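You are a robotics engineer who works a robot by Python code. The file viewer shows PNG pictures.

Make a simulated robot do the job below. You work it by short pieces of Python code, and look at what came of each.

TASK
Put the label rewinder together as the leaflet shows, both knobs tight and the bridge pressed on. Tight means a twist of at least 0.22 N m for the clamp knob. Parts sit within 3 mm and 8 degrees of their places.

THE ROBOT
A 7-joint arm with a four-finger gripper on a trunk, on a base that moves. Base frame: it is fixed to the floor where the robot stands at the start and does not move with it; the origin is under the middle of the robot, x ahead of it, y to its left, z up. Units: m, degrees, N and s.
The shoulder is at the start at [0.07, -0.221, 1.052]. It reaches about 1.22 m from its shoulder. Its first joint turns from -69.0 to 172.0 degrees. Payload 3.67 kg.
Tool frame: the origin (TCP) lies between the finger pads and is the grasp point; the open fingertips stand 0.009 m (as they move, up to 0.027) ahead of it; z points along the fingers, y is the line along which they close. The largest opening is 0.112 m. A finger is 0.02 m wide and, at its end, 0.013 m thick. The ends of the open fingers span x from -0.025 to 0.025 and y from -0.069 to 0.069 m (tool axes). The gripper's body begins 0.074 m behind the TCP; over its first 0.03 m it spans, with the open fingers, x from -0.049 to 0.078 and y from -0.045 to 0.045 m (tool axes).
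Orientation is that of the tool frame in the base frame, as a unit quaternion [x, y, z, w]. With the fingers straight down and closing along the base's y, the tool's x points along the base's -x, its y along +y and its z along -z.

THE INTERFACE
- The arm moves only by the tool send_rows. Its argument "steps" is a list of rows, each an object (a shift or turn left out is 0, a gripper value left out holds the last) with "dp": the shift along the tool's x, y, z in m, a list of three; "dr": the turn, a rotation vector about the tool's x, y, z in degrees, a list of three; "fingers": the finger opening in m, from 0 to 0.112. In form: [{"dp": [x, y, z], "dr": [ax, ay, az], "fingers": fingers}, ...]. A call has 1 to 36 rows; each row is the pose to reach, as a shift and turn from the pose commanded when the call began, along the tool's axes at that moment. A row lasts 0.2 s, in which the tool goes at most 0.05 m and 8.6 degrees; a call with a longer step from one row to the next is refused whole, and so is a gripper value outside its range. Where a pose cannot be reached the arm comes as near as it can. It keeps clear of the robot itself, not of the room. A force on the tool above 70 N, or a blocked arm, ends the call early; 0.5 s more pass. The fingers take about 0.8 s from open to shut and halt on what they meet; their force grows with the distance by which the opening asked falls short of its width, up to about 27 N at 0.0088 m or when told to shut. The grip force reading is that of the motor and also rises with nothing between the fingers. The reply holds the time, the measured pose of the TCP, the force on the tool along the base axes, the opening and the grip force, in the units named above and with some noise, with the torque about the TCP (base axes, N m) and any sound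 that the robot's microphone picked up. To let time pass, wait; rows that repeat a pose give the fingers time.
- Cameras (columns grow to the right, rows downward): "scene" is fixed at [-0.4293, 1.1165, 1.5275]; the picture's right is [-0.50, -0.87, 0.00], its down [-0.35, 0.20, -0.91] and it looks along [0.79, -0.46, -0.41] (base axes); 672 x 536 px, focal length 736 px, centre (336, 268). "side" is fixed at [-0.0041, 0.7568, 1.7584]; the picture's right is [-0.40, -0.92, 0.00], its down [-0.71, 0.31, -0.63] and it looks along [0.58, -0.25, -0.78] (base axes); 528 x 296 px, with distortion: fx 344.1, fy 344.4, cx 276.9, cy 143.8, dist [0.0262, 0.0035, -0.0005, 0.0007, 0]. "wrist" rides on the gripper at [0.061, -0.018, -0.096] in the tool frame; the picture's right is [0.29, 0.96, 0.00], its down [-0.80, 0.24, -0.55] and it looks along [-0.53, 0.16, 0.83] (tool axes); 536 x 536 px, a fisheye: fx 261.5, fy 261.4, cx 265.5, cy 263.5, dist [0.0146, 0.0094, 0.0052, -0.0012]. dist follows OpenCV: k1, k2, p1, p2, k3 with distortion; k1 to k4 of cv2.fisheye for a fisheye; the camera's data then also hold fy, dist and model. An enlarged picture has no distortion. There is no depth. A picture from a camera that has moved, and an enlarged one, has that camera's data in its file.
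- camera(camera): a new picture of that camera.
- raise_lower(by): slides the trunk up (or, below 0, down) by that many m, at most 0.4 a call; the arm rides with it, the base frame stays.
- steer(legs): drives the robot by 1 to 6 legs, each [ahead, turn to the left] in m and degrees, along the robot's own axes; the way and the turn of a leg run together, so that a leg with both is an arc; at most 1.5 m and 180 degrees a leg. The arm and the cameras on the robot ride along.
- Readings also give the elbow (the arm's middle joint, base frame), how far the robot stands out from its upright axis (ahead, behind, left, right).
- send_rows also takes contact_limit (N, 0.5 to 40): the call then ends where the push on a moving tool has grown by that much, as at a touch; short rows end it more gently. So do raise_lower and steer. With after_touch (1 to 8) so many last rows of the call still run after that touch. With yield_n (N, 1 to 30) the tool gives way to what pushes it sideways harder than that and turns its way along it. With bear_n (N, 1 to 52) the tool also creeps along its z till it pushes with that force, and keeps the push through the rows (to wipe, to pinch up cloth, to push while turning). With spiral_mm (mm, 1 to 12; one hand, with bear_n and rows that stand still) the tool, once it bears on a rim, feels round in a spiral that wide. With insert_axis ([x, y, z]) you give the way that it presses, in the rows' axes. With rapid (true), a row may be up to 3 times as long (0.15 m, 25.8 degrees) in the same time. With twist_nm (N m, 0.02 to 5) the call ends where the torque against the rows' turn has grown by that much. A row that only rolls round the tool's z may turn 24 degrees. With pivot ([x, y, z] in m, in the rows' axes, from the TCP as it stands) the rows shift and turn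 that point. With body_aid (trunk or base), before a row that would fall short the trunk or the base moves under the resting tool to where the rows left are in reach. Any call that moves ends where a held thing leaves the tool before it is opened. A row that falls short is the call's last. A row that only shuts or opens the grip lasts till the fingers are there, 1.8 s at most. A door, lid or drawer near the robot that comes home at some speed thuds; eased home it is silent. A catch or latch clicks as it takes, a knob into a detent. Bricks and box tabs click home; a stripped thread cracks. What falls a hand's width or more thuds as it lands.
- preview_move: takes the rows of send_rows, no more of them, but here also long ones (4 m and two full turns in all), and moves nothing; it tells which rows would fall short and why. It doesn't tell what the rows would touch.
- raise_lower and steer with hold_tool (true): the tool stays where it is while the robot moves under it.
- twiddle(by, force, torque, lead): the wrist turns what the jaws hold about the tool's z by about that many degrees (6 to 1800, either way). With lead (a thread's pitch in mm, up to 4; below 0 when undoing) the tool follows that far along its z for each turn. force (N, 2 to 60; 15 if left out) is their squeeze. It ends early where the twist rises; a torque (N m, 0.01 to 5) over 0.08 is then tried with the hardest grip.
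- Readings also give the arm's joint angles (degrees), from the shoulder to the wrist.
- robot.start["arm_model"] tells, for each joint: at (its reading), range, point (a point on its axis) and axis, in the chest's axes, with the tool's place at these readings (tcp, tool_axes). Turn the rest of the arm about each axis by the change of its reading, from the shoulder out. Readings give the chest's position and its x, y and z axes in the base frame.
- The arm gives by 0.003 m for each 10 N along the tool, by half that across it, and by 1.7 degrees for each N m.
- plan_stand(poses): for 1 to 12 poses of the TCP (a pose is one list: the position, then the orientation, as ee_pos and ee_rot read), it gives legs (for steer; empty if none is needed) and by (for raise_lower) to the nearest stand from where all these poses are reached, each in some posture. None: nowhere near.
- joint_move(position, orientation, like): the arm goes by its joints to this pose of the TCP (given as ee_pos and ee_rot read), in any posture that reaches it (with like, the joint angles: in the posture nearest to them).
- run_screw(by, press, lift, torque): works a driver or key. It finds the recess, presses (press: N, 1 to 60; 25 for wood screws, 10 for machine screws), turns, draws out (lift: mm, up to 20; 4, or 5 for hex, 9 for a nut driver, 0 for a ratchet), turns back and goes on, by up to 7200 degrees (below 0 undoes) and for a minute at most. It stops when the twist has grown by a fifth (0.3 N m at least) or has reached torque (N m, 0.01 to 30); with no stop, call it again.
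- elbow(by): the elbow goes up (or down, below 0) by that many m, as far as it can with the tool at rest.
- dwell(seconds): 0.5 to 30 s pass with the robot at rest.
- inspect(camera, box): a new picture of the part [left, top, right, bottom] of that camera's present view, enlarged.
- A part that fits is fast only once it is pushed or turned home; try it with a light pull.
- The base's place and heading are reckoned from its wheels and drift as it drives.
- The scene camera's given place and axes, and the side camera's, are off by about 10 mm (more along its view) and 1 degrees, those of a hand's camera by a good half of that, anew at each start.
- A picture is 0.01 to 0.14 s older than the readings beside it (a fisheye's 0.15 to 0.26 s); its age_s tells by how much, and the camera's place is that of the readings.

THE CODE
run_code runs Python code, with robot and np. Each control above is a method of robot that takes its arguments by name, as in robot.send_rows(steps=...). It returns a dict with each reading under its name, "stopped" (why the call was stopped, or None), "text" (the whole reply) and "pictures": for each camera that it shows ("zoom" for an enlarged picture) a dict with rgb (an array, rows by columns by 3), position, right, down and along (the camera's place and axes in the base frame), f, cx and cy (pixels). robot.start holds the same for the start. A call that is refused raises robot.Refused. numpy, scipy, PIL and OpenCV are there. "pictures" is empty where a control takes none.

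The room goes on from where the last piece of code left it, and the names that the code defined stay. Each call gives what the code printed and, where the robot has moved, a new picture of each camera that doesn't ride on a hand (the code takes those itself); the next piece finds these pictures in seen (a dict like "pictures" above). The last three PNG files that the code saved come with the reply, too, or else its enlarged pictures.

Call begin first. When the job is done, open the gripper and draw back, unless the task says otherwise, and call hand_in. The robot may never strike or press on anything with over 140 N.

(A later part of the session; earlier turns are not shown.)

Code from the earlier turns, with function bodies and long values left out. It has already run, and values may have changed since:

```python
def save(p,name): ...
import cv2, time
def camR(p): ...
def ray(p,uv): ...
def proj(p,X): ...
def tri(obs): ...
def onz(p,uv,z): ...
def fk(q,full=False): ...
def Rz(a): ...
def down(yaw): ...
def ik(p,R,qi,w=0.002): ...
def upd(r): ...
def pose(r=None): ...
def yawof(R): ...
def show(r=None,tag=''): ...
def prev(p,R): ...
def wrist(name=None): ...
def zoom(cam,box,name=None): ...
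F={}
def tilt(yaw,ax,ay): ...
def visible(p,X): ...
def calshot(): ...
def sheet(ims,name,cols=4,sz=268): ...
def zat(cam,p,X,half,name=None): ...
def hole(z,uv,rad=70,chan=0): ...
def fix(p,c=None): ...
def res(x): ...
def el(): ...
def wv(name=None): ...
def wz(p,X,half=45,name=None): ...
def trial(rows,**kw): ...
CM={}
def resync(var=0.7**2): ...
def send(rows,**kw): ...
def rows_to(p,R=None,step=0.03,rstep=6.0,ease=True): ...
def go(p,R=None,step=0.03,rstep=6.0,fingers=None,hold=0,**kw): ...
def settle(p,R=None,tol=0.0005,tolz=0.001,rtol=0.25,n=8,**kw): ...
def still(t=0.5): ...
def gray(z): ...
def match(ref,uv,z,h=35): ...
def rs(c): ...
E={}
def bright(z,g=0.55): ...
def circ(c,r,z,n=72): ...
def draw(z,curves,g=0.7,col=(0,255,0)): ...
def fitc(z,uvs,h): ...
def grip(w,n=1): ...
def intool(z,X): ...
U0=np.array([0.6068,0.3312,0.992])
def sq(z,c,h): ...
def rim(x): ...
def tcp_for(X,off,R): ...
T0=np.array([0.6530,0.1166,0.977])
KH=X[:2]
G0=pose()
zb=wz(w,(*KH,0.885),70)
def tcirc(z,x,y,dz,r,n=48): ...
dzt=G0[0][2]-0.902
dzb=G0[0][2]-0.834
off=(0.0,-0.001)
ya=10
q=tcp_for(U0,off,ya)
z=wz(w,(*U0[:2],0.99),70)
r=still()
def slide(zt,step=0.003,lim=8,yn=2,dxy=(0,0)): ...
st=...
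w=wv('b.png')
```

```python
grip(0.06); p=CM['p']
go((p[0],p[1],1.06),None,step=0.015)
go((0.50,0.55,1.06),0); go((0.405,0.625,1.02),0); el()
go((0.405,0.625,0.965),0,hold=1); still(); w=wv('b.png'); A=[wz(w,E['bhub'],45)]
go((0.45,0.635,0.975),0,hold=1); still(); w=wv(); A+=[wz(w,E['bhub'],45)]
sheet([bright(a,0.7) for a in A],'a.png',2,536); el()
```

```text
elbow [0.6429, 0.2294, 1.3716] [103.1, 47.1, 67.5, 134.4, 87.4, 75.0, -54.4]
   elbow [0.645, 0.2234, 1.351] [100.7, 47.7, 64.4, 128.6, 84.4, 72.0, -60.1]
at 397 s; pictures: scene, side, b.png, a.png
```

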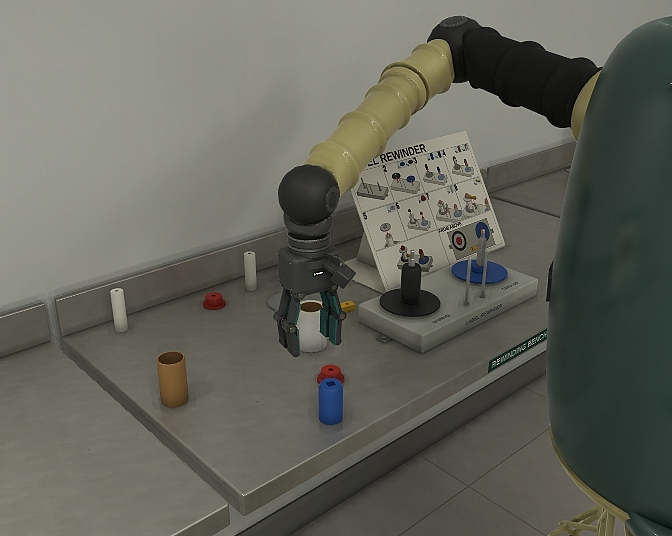

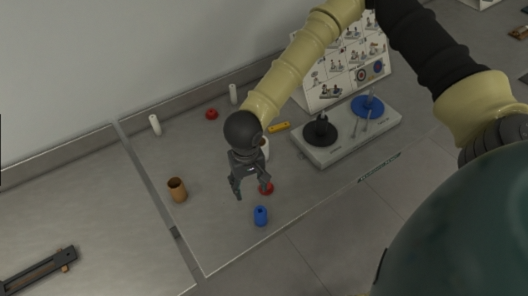

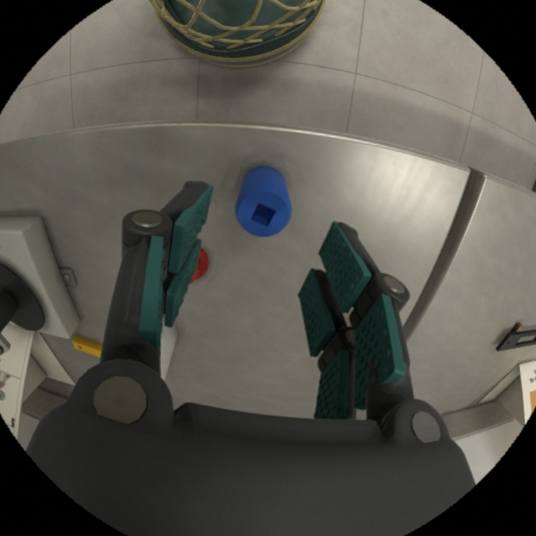

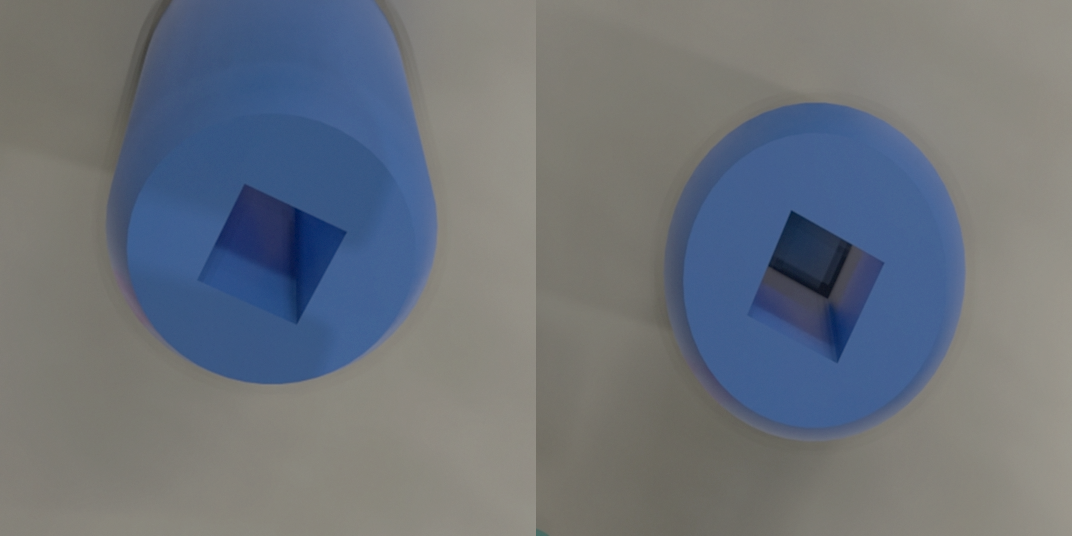

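```python
ca=[(245,184),(347,232),(297,324),(198,279)]; cb=[(791-536,210),(885-536,263),(838-536,363),(748-536,315)]
X,e=tri([(A[0],np.mean(ca,0)),(A[1],np.mean(cb,0))]); print(X,e)
a=sq(A[0],ca,X[2]); b=sq(A[1],cb,X[2])
BH=X[:2]; ya=(a[1]+b[1])/2
settle((*BH,0.945),ya,tol=0.001); still(); w=wv(); z=wz(w,X,55); show()
save(draw(z,[circ(BH,0.0063,X[2]),circ(BH,0.016,X[2]),circ(BH,0.019,0.834)],0.7),'a.png')
```

```text
[0.4061 0.6259 0.8944] [0.0005, 0.0005]
[0.4064 0.6254 0.8944] ang -9.3 [80.7 80.7 80.7 80.5] [12.9, 13.1, 13.0, 13.1]
[0.4062 0.6264 0.8944] ang -9.0 [81.5 80.9 80.7 81. ] [13.0, 13.2, 13.0, 13.0]
 t 401.4 p [0.4058 0.6265 0.9441] yaw -9.1 zax [0.0022 0.0018] F [-0.8, 0.7, 0.9] T [0.0, 0.0, -0.03] w 0.06 gf 0.0 stop None
at 401 s; pictures: scene, side, a.png
```

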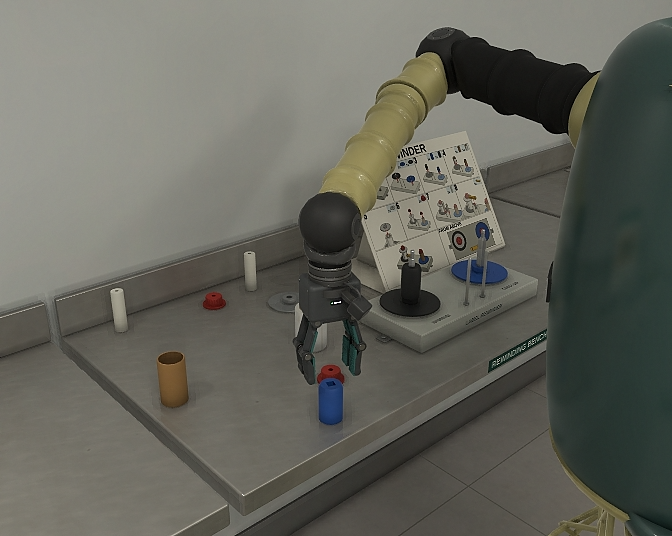

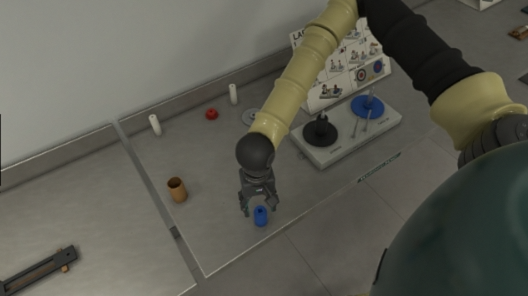

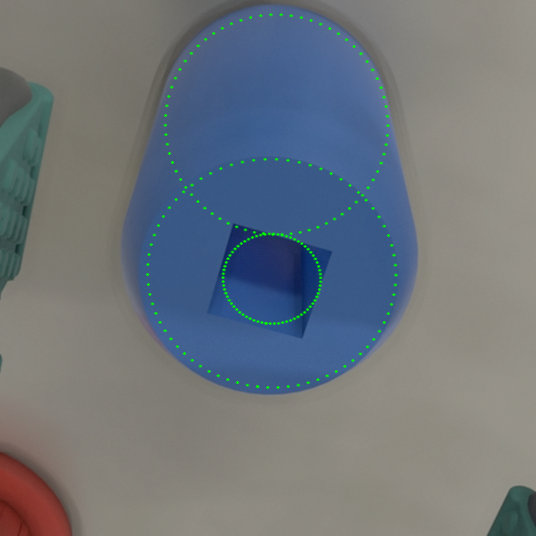

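```python
m,a=sq(z,[(233,224),(332,251),(302,338),(208,313)],0.899)
BH=m[:2]
r=go((*BH,0.889),None,step=0.005,contact_limit=5); show()
r=grip(0.0); show()
r=still(); print(r.get('mean force'))
G0=pose()
r=go((*BH,0.95),None,step=0.012); go((0.43,0.60,1.09),None); show()
still(); w=wv(); z=wz(w,pose()[0]-[0,0,0.012],75)
dzt=G0[0][2]-0.899; dzb=G0[0][2]-0.834
save(draw(z,[tcirc(z,0,0,dzt,0.0063),tcirc(z,0,0,dzt,0.0165),tcirc(z,0,0,dzb,0.019)],0.7),'b.png')
```

```text
[0.4045 0.6254 0.899 ] ang -8.9 [81.3 81.4 80.7 81. ] [12.5, 12.6, 12.6, 12.5]
 t 404.2 p [0.4046 0.6273 0.8882] yaw -9.1 zax [0.0022 0.0018] F [-0.3, -0.5, -0.3] T [-0.01, -0.01, 0.0] w 0.06 gf 0.0 stop None
 t 405.0 p [0.4035 0.6267 0.8889] yaw -9.1 zax [0.0022 0.0018] F [-0.1, -0.6, 0.1] T [-0.01, 0.0, 0.0] w 0.0367 gf 26.4 stop None
[0.33, 0.05, 0.54]
 t 409.7 p [0.4297 0.5992 1.0912] yaw -9.2 zax [-0.0002 -0.002 ] F [-0.4, -0.5, -0.5] T [0.02, 0.0, 0.01] w 0.0367 gf 26.6 stop None
at 410 s; pictures: scene, side, b.png
```

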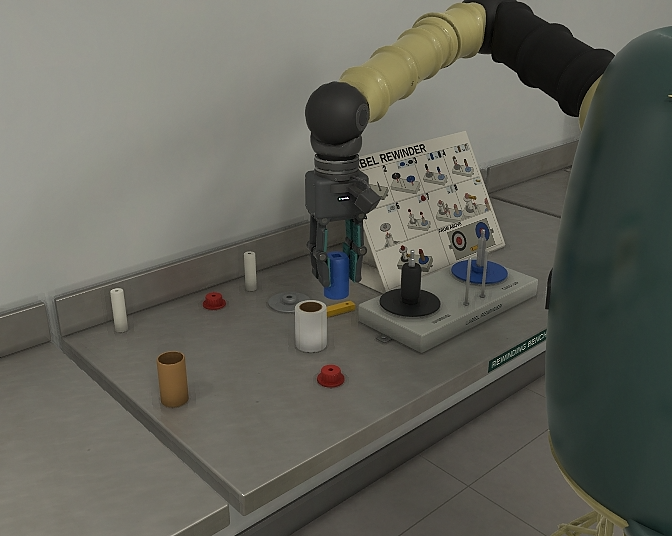

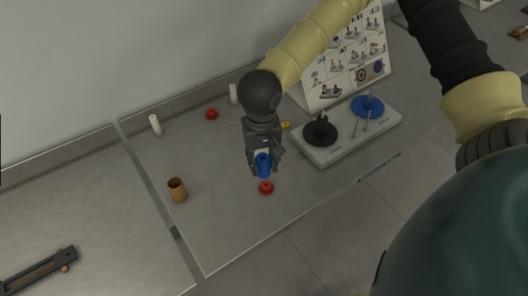

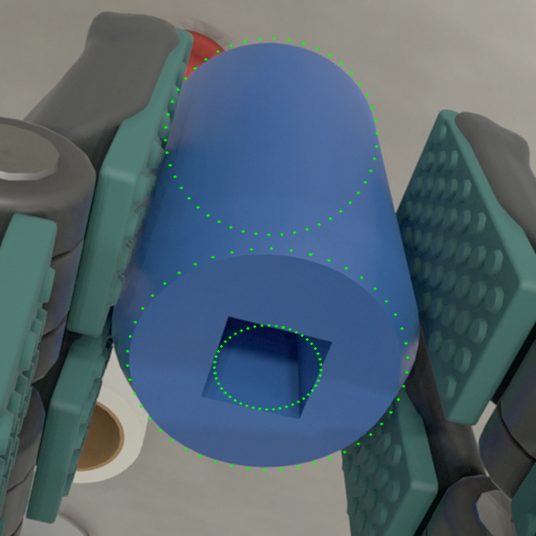

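```python
m,a=sq(z,[(229,317),(332,342),(301,418),(202,396)],z['pose'][0][2]+0.010); rel=a-yawof(z['pose'][1]); print(intool(z,m),rel)
ya=12.3-rel
q=tcp_for(T0,(0,0),ya)
go((0.60,0.35,1.10),ya); go((*q,1.10),ya); el()
settle((*q,1.042),ya,tol=0.0007); still(); show()
sc=zoom('scene',[435,185,525,275],'a.png')
r=go((*q,1.021),None,step=0.002,contact_limit=4); show()
st=r['stopped']
if not st: st=slide(1.0,0.002)
if not st: st=slide(0.958,0.004)
if not st: st=slide(0.942,0.0015)
sc=zoom('scene',[435,205,525,295],'b.png'); w=wv('c.png')
```

```text
[0.4309 0.6001 1.1012] ang -9.1 [80.4 81.  81.2 81.3] [12.2, 12.3, 12.2, 12.5]
[-0.0003 -0.0001 -0.01  ] 0.12003715967255069
   elbow [0.3205, -0.2149, 1.2109] [114.2, 113.4, 78.3, 122.9, 87.6, 104.2, -142.4]
 t 424.4 p [0.6529 0.1165 1.0409] yaw 12.2 zax [0.002  0.0002] F [0.3, -0.6, -1.1] T [-0.01, 0.01, -0.03] w 0.0367 gf 26.5 stop None
 t 427.0 p [0.6543 0.1174 1.0213] yaw 12.2 zax [0.002  0.0002] F [0.7, -0.1, 0.1] T [0.0, 0.01, 0.0] w 0.0367 gf 27.2 stop None
slide -> [0.6519 0.1165 1.0001] F [-0.32, -0.29, -0.77] T [-0.04, -0.01, 0.05] 
slide -> [0.6511 0.1153 0.9578] F [-0.38, 0.02, -0.84] T [-0.01, -0.06, 0.0] 
STOP stopped in row 10: the force on the tool changed by as much as was asked; the commanded pose now lies on the row's line, as far along as the tool got
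slide -> [0.6525 0.1159 0.9499] F [-0.51, 0.48, -0.33] T [0.02, 0.01, 0.0] stopped
at 436 s; pictures: scene, side, a.png, b.png, c.png
```

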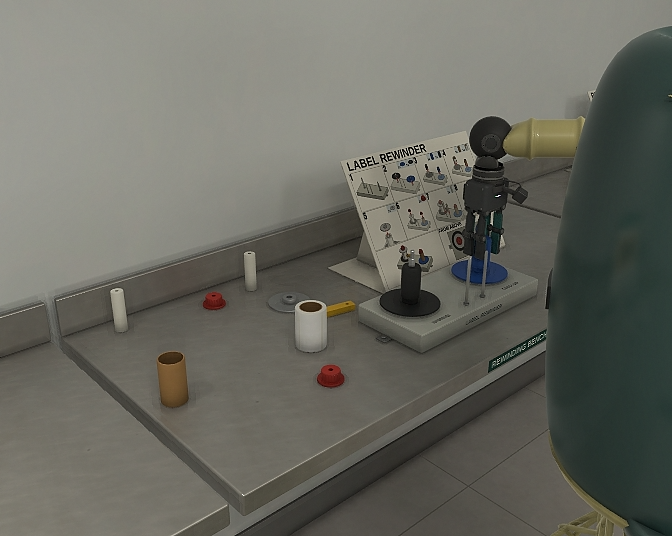

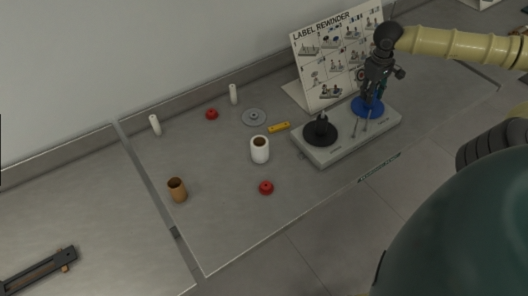

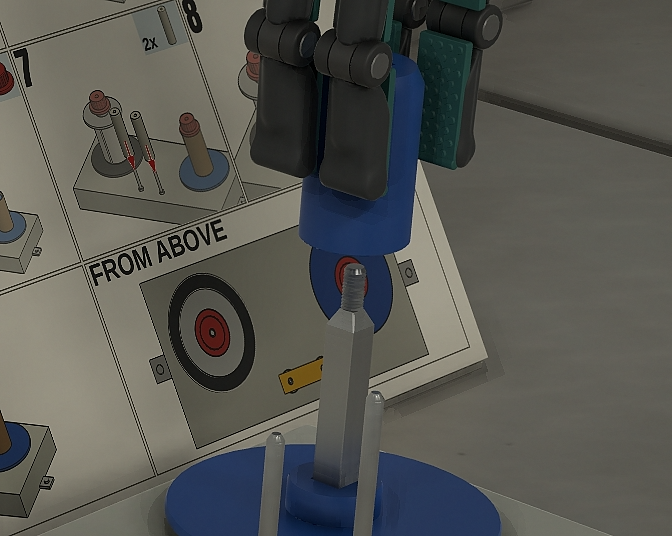

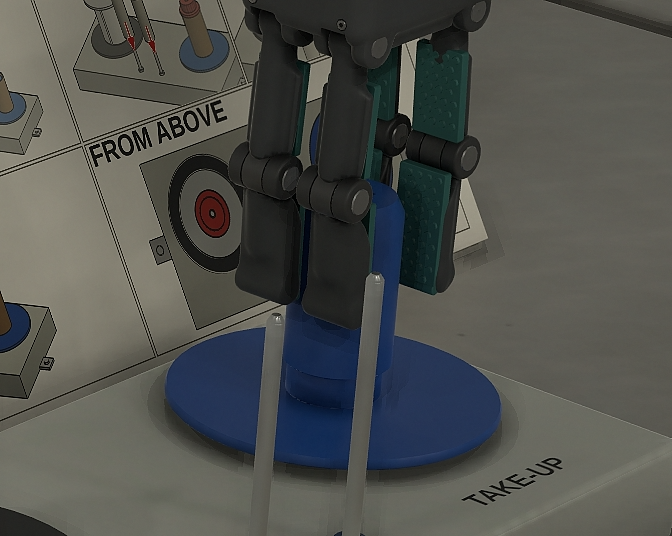

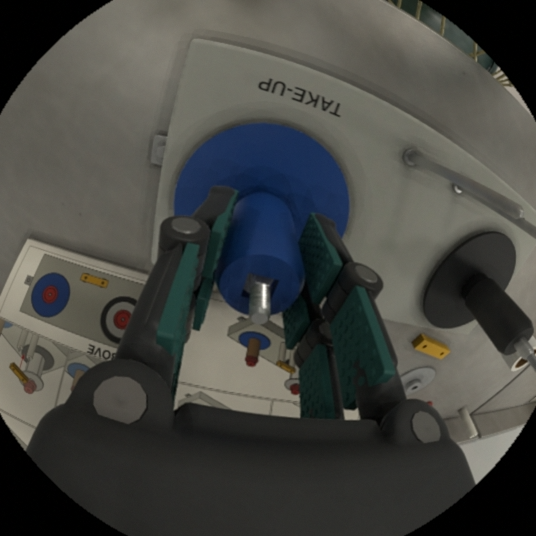

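```python
T0=np.array([0.6526,0.1162,0.977]); U0=np.array([0.6066,0.3310,0.992])
grip(0.06); p=CM['p']
go((p[0],p[1],1.07),None,step=0.015)
go((0.62,0.50,1.07),10,fingers=0.09); el()
go((0.632,0.538,0.975),10,hold=1); still(); w=wv('b.png'); A=[wz(w,E['roll']-[0,0,0.01],75)]
go((0.685,0.56,0.985),10,hold=1); still(); w=wv(); A+=[wz(w,E['roll'],75)]
sheet([bright(a,0.9) for a in A],'a.png',2,536); el()
```

```text
elbow [0.5891, 0.0251, 1.3461] [111.9, 69.9, 65.9, 122.5, 94.2, 83.5, -99.6]
   elbow [0.618, 0.1012, 1.3342] [105.4, 61.4, 62.5, 110.2, 91.8, 74.3, -103.4]
at 447 s; pictures: scene, side, b.png, a.png
```

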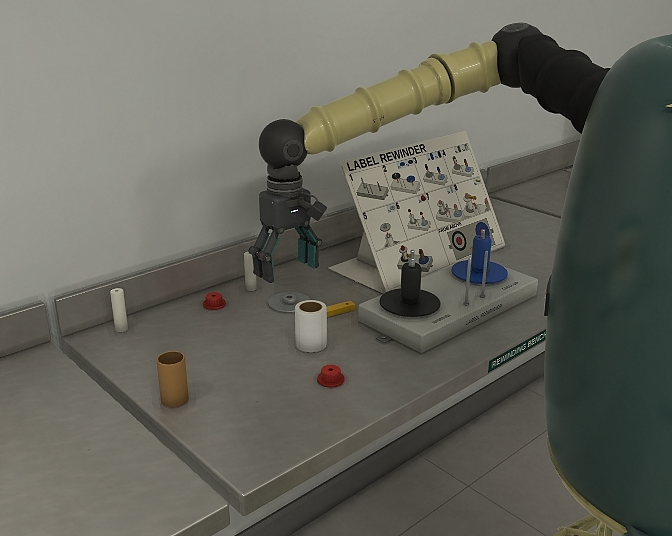

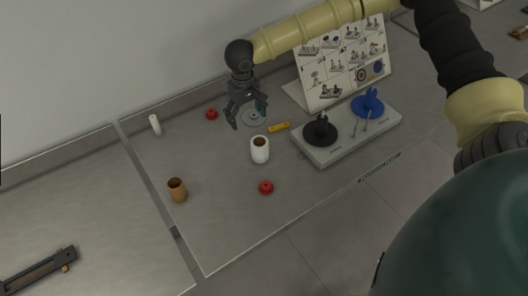

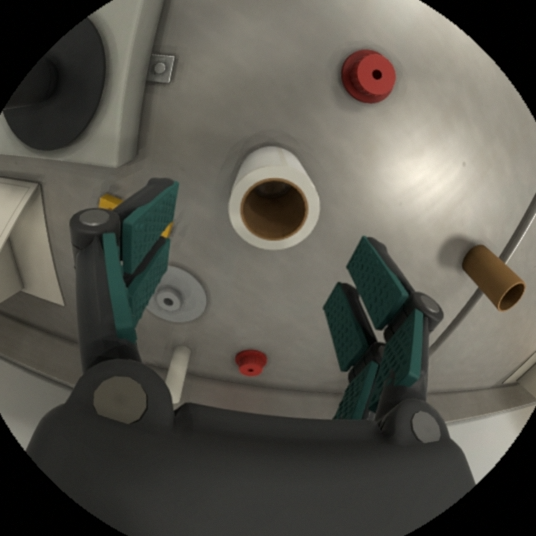

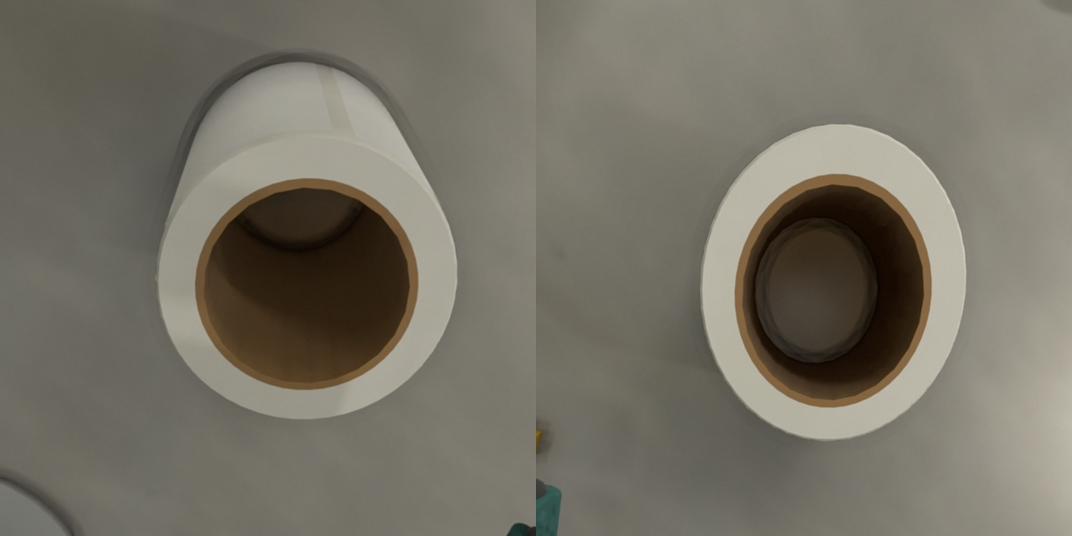

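```python
def brown_outline(z):
    im=z['rgb'].astype(int); m=((im[:,:,0]-im[:,:,2])>0.25*im[:,:,0]+4).astype(np.uint8)
    m=cv2.morphologyEx(m,cv2.MORPH_OPEN,np.ones((3,3)))
    c=max(cv2.findContours(m,cv2.RETR_EXTERNAL,cv2.CHAIN_APPROX_NONE)[0],key=cv2.contourArea)
    return c[:,0].astype(float)
o=[brown_outline(a) for a in A]
for h in (0.908,0.912,0.916,0.920): print(h,[fitc(a,c,h) for a,c in zip(A,o)])
hs=np.arange(0.90,0.93,0.0005); h=hs[np.argmin([np.linalg.norm(fitc(A[0],o[0],h)[0]-fitc(A[1],o[1],h)[0]) for h in hs])]
RL=(fitc(A[0],o[0],h)[0]+fitc(A[1],o[1],h)[0])/2; print(h,RL)
print('inner',fitc(A[0],[(205,285),(410,285),(307,188),(305,383)],h),'outer',fitc(A[0],[(158,278),(457,278),(305,419),(308,134)],h))
settle((*RL,0.95),10,tol=0.001); still(); w=wv(); z=wz(w,(*RL,h-0.01),75); show()
print(fitc(z,brown_outline(z),h))
save(draw(z,[circ(RL,0.022,h),circ(RL,0.03,h),circ(RL,0.03,0.834)],0.9),'a.png')
```

```text
0.908 [(array([0.6267, 0.5439]), np.float64(0.022067286391530917)), (array([0.6246, 0.5432]), np.float64(0.0220682550137514))]
0.912 [(array([0.6253, 0.5431]), np.float64(0.021509048033780502)), (array([0.6247, 0.543 ]), np.float64(0.021546921575180553))]
0.916 [(array([0.6239, 0.5422]), np.float64(0.02095080967599675)), (array([0.6247, 0.5427]), np.float64(0.021025588136611886))]
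0.92 [(array([0.6226, 0.5413]), np.float64(0.020392571318225916)), (array([0.6248, 0.5424]), np.float64(0.02050425469803745))]
0.9134999999999985 [0.6247 0.5428]
inner (array([0.6248, 0.543 ]), np.float64(0.019723485309117775)) outer (array([0.6245, 0.5429]), np.float64(0.028638484904200248))
 t 452.5 p [0.6239 0.542  0.9501] yaw 10.1 zax [0.002  0.0002] F [-0.3, -0.7, -0.1] T [-0.01, 0.02, 0.04] w 0.0901 gf 0.1 stop None
(array([0.6252, 0.5437]), np.float64(0.02143307726791636))
at 453 s; pictures: scene, side, a.png
```

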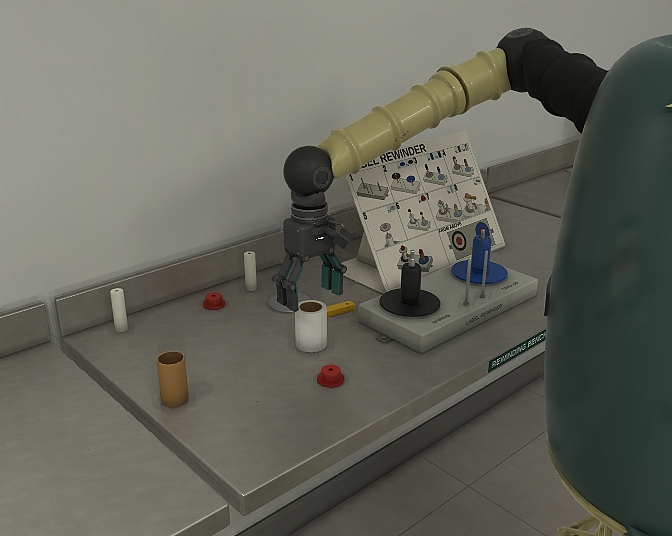

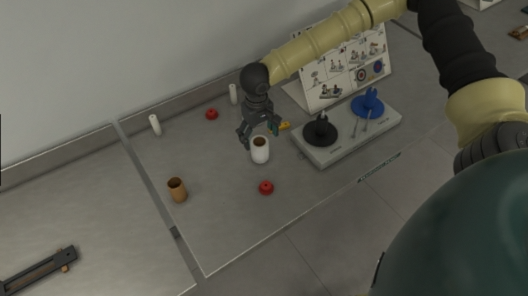

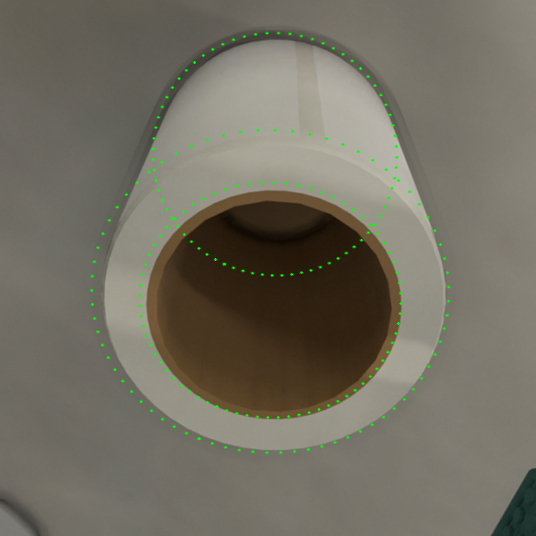

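```python
RL=np.array([0.625,0.5432])
r=go((*RL,0.902),None,step=0.005,contact_limit=5); show()
r=grip(0.0); show()
r=still(); print(r.get('mean force'))
G0=pose()
r=go((*RL,0.95),None,step=0.012); go((*RL,1.10),None); show()
still(); w=wv(); z=wz(w,pose()[0]-[0,0,0.012],100)
dzt=G0[0][2]-0.913; dzb=G0[0][2]-0.833
save(draw(z,[tcirc(z,0,0,dzt,0.0215),tcirc(z,0,0,dzt,0.029),tcirc(z,0,0,dzb,0.029)],0.9),'b.png')
c,rr=fitc(z,brown_outline(z),z['pose'][0][2]-dzt); print(intool(z,(*c,z['pose'][0][2]-dzt)),rr)
```

```text
t 455.0 p [0.6253 0.5438 0.9022] yaw 10.1 zax [0.002  0.0002] F [0.4, 0.9, -0.7] T [0.01, 0.02, 0.0] w 0.0901 gf 0.1 stop None
 t 456.7 p [0.6254 0.5435 0.902 ] yaw 10.1 zax [0. 0.] F [0.0, 0.5, 0.8] T [0.03, 0.01, -0.03] w 0.0565 gf 26.4 stop None
[-0.53, 0.35, 1.58]
 t 461.4 p [0.6242 0.5422 1.1002] yaw 10.1 zax [0. 0.] F [-0.5, -0.3, -0.7] T [0.02, -0.03, -0.02] w 0.0565 gf 26.8 stop None
[-0.0012  0.0001 -0.011 ] 0.021298460541317142
at 462 s; pictures: scene, side, b.png
```

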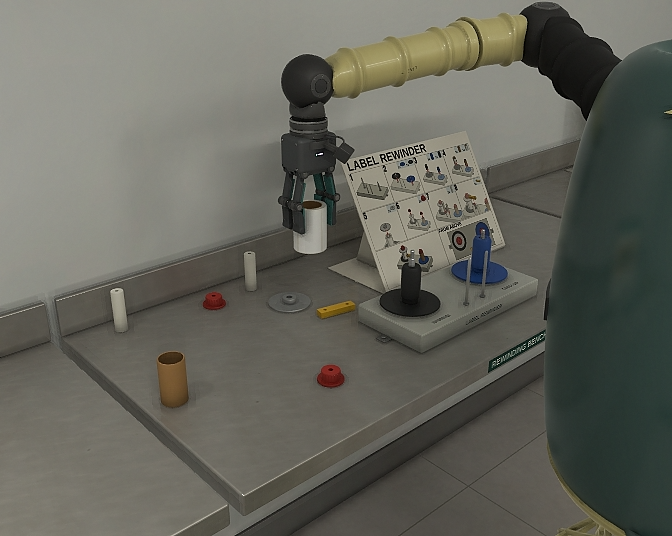

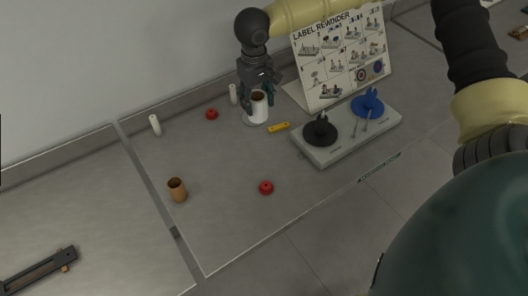

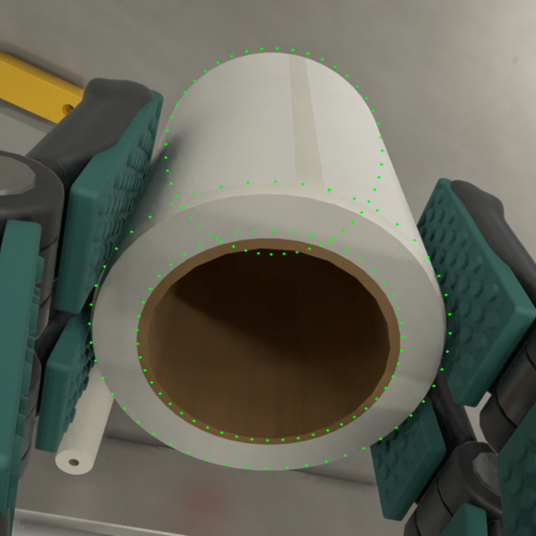

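```python
ya=10; q=tcp_for(U0,(-0.001,0),ya)
go((*q,1.10),ya); el()
settle((*q,1.045),ya,tol=0.0007,step=0.01); still(); show()
st=slide(1.015,0.002,lim=6)
if not st: st=slide(0.958,0.004)
if not st: st=slide(0.942,0.0015)
sc=zoom('scene',[365,225,455,315],'b.png'); w=wv('c.png')
```

```text
elbow [0.4714, -0.1269, 1.2611] [124.5, 93.1, 63.1, 130.8, 93.6, 96.8, -112.1]
 t 472.7 p [0.6059 0.3313 1.0444] yaw 10.1 zax [-0.0002  0.002 ] F [0.3, 0.2, -1.0] T [0.03, -0.02, 0.01] w 0.0565 gf 26.6 stop None
slide -> [0.6059 0.3301 1.0135] F [-0.25, -0.15, -0.71] T [0.01, -0.02, 0.01] 
slide -> [0.6052 0.3318 0.9587] F [1.3, 0.46, -0.66] T [0.02, 0.02, 0.02] 
STOP stopped in row 11: the force on the tool changed by as much as was asked; the commanded pose now lies on the row's line, as far along as the tool got
slide -> [0.6071 0.3305 0.9497] F [-0.26, -0.08, -0.99] T [-0.03, -0.01, 0.03] stopped
at 484 s; pictures: scene, side, b.png, c.png
```

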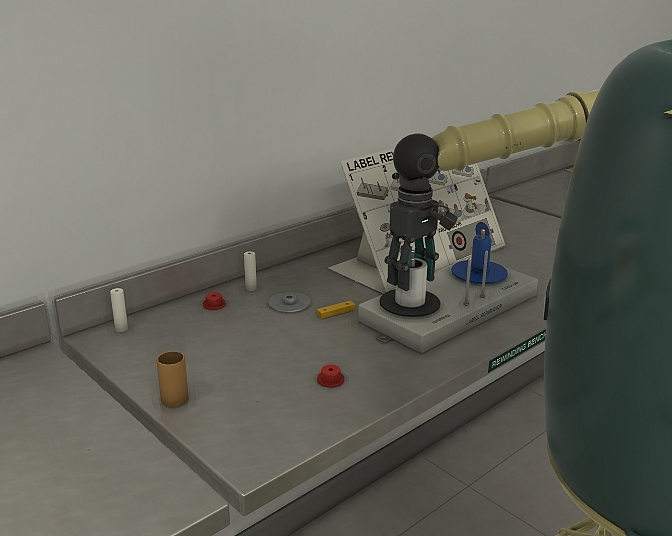

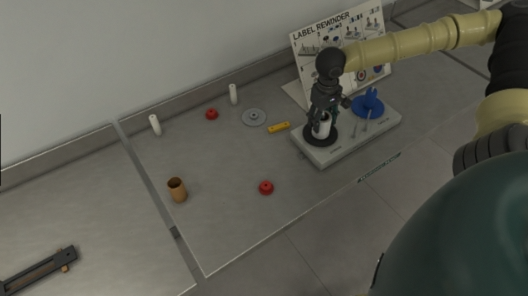

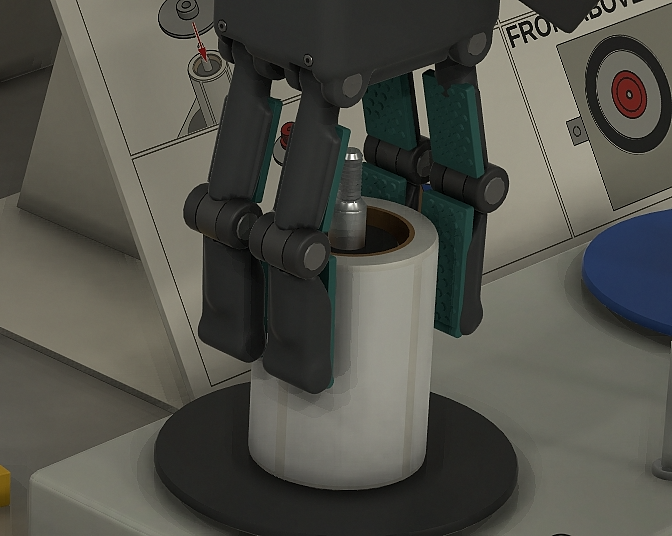

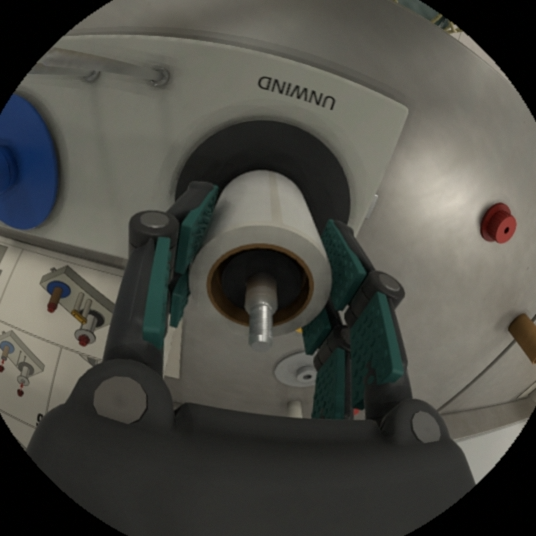

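```python
grip(0.075); p=CM['p']
go((p[0],p[1],1.07),None,step=0.015)
go((0.58,0.80,1.05),10,fingers=0.07); el()
go((0.58,0.822,0.975),10,hold=1); still(); w=wv('b.png'); A=[wz(w,E['core']-[0,0,0.01],60)]
go((0.635,0.84,0.985),10,hold=1); still(); w=wv(); A+=[wz(w,E['core'],60)]
sheet([bright(a,0.9) for a in A],'a.png',2,536); el()
```

```text
elbow [0.6285, 0.3403, 1.4009] [108.5, 33.8, 64.8, 100.0, 103.2, 73.3, -89.5]
   elbow [0.6315, 0.3796, 1.3568] [102.4, 29.9, 64.0, 88.4, 101.8, 71.2, -96.4]
at 495 s; pictures: scene, side, b.png, a.png
```

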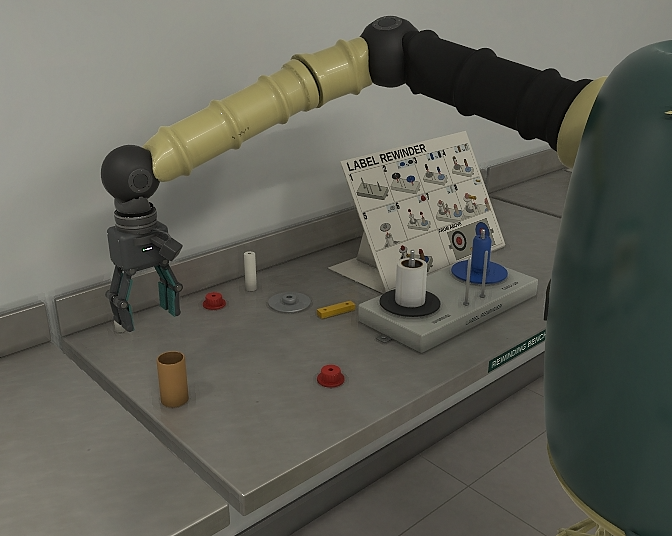

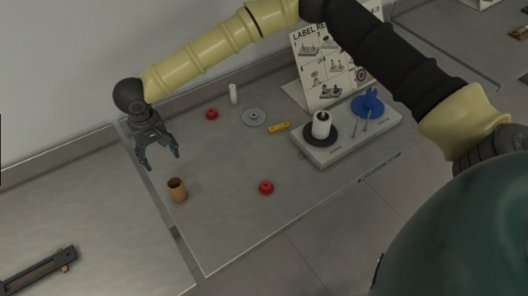

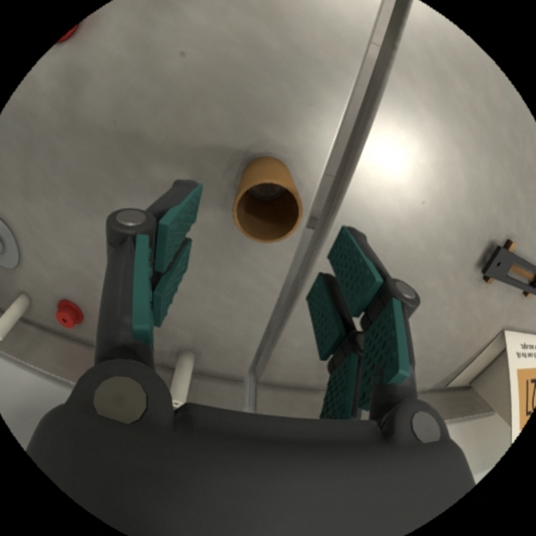

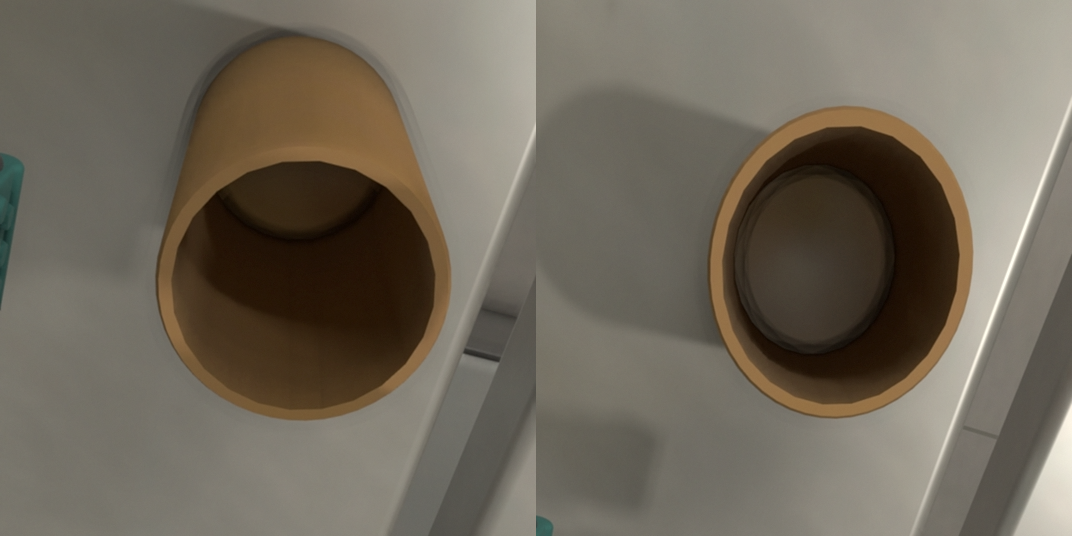

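```python
o=[[(173,286),(436,284),(303,161),(303,409)],[(723-536,265),(959-536,258),(846-536,126),(838-536,404)]]
hs=np.arange(0.90,0.93,0.0005); h=hs[np.argmin([np.linalg.norm(fitc(A[0],o[0],h)[0]-fitc(A[1],o[1],h)[0]) for h in hs])]
print(h,[fitc(a,c,h) for a,c in zip(A,o)],[fitc(a,c,0.913) for a,c in zip(A,o)])
CO=(fitc(A[0],o[0],0.913)[0]+fitc(A[1],o[1],0.913)[0])/2
settle((*CO,0.95),10,tol=0.001); still(); w=wv(); z=wz(w,(*CO,0.90),70); show()
save(draw(z,[circ(CO,0.02,0.913),circ(CO,0.0225,0.913),circ(CO,0.0225,0.833)],0.9),'a.png')
```

```text
0.917999999999998 [(array([0.576 , 0.8237]), np.float64(0.01944622875579308)), (array([0.5757, 0.8246]), np.float64(0.019427789064512355))] [(array([0.5778, 0.8247]), np.float64(0.020090000242277774)), (array([0.5756, 0.8251]), np.float64(0.020031409869588037))]
 t 497.4 p [0.5772 0.8249 0.9498] yaw 10.0 zax [ 0.0022 -0.0018] F [-1.0, 0.1, -0.9] T [0.0, -0.02, -0.01] w 0.0695 gf 0.1 stop None
at 497 s; pictures: scene, side, a.png
```

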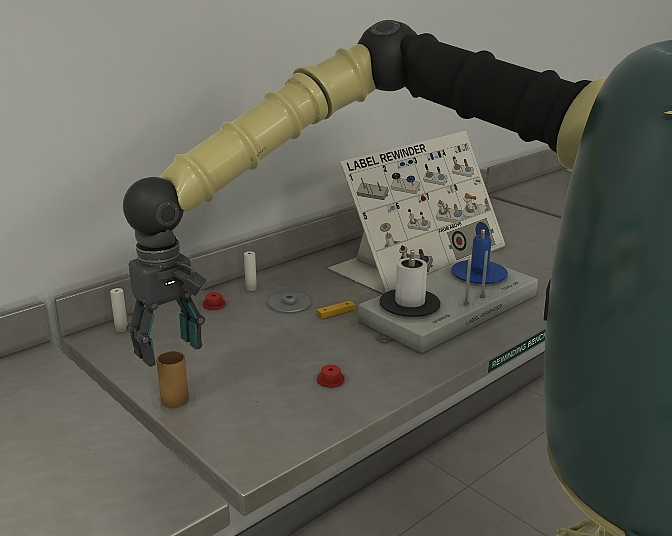

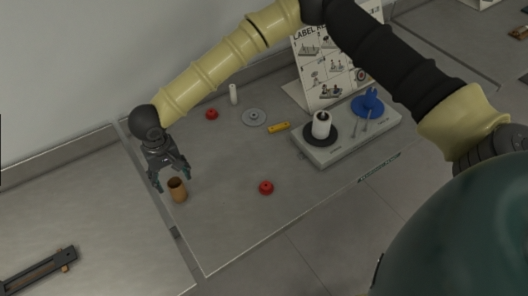

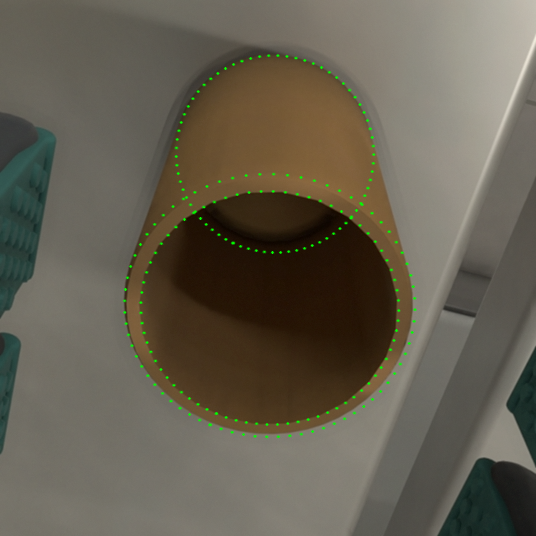

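```python
r=go((*CO,0.902),None,step=0.005,contact_limit=5); show()
r=grip(0.05); r=grip(0.038); show()
r=still(); print(r.get('mean force'))
G0=pose()
r=go((*CO,0.95),None,step=0.012); go((*CO,1.10),None); show()
still(); w=wv(); z=wz(w,pose()[0]-[0,0,0.012],90)
dzt=G0[0][2]-0.913; dzb=G0[0][2]-0.833
save(draw(z,[tcirc(z,0,0,dzt,0.02),tcirc(z,0,0,dzt,0.0225),tcirc(z,0,0,dzb,0.0225)],0.9),'b.png')
```

```text
t 499.8 p [0.5775 0.8248 0.9031] yaw 10.0 zax [ 0.0022 -0.0018] F [-0.1, 0.3, -0.1] T [-0.03, 0.0, 0.01] w 0.0695 gf 0.0 stop None
 t 501.0 p [0.577  0.8251 0.9029] yaw 10.0 zax [ 0.0003 -0.004 ] F [-0.1, -0.9, 0.9] T [-0.03, 0.0, -0.01] w 0.0432 gf 11.7 stop None
[-0.14, 0.1, -0.04]
 t 505.3 p [0.5765 0.826  1.1012] yaw 10.0 zax [ 0.0003 -0.004 ] F [0.5, 0.0, -1.0] T [-0.01, -0.01, 0.01] w 0.0432 gf 11.7 stop None
at 506 s; pictures: scene, side, b.png
```

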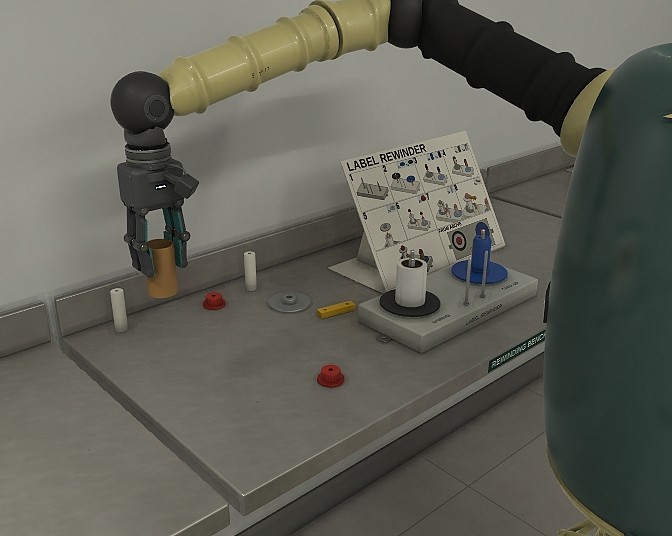

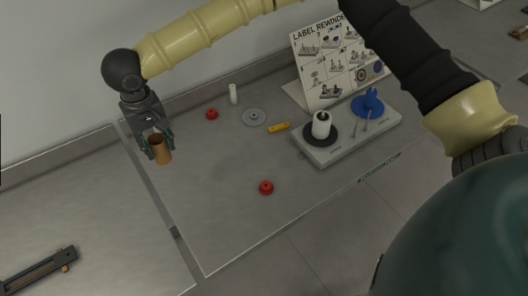

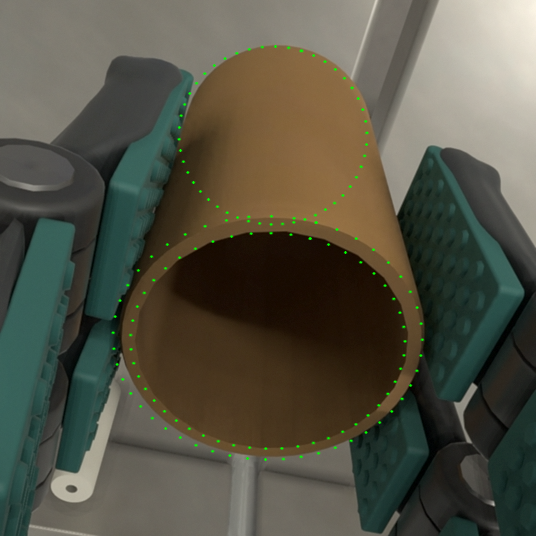

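```python
ya=10; q=tcp_for(T0,(0,0.0006),ya)
go((0.62,0.35,1.11),ya); go((*q,1.10),ya); el()
settle((*q,1.043),ya,tol=0.0007,step=0.01); still(); show()
st=slide(1.015,0.002,lim=5)
if not st: st=slide(0.959,0.004,lim=6)
if not st: st=slide(0.943,0.0015,lim=6)
sc=zoom('scene',[435,205,525,295],'b.png'); w=wv('c.png')
```

```text
elbow [0.3241, -0.2117, 1.1964] [113.7, 113.2, 80.2, 122.9, 88.6, 105.2, -140.0]
 t 517.6 p [0.6525 0.1155 1.0425] yaw 10.0 zax [ 0.0003 -0.004 ] F [0.2, 0.0, -0.3] T [0.0, 0.01, 0.0] w 0.0432 gf 11.4 stop None
slide -> [0.6532 0.1161 1.0152] F [-0.08, -0.18, -0.35] T [-0.03, 0.02, 0.01] 
slide -> [0.6521 0.1155 0.9588] F [-0.4, -0.23, 0.0] T [0.02, 0.01, -0.03] 
STOP stopped in row 9: the force on the tool changed by as much as was asked; the commanded pose now lies on the row's line, as far along as the tool got
slide -> [0.6524 0.1172 0.9513] F [0.33, 0.43, 1.06] T [0.04, 0.0, -0.01] stopped
at 528 s; pictures: scene, side, b.png, c.png
```

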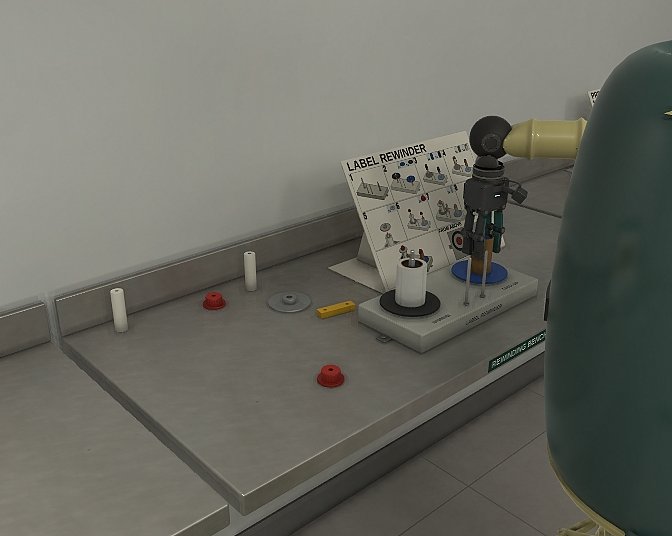

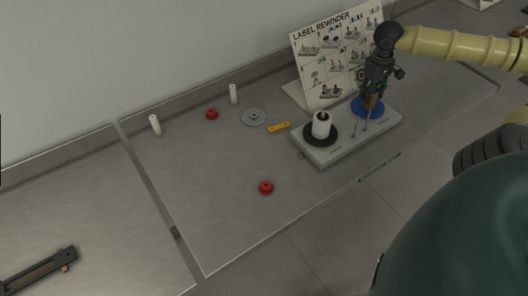

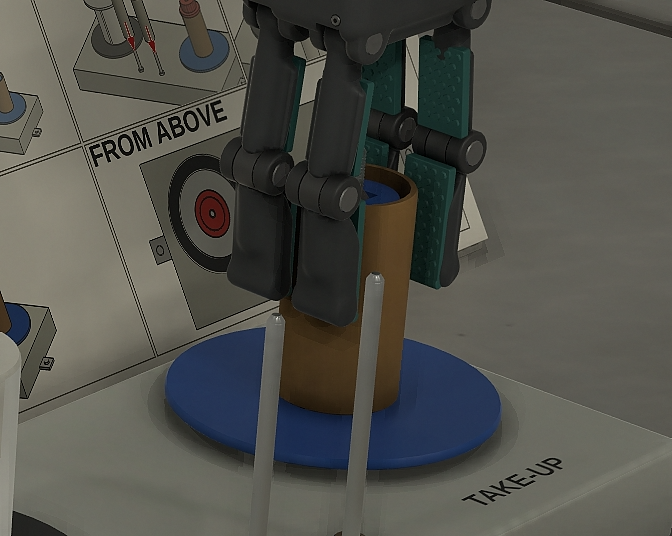

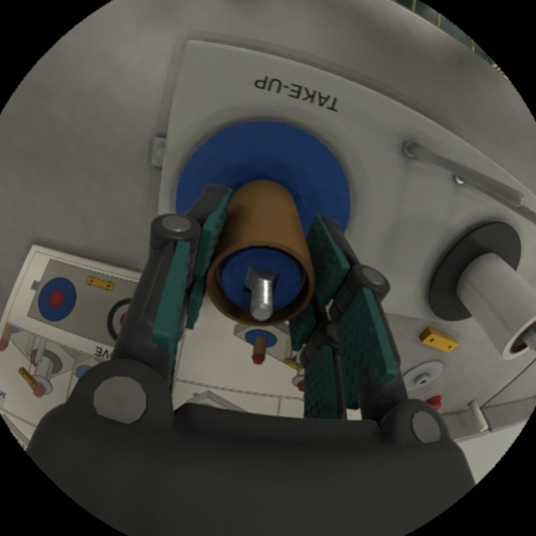

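```python
grip(0.062); p=CM['p']
go((p[0],p[1],1.07),None,step=0.015)
go((0.65,0.40,1.07),0); go((0.78,0.50,1.05),0,fingers=0.044); el()
GD=F['grey'][:2]
go((*GD,0.94),0,hold=1); still(); w=wv('b.png'); A=[wz(w,F['grey'],60)]; el()
settle((*GD,0.895),0,tol=0.001); still(); w=wv(); A+=[wz(w,F['grey'],60)]; el()
sheet([draw(a,[circ(GD,0.0063,0.8495),circ(GD,0.015,0.8495),circ(GD,0.043,0.837)],0.9) for a in A],'a.png',2,536)
```

```text
elbow [0.6031, 0.0586, 1.3263] [106.8, 66.6, 68.2, 101.0, 95.3, 82.7, -107.5]
   elbow [0.6146, 0.0756, 1.2963] [100.7, 64.6, 64.1, 97.4, 92.5, 73.5, -109.0]
   elbow [0.6196, 0.086, 1.2836] [97.8, 63.3, 62.6, 95.8, 91.5, 69.4, -109.0]
at 541 s; pictures: scene, side, b.png, a.png
```

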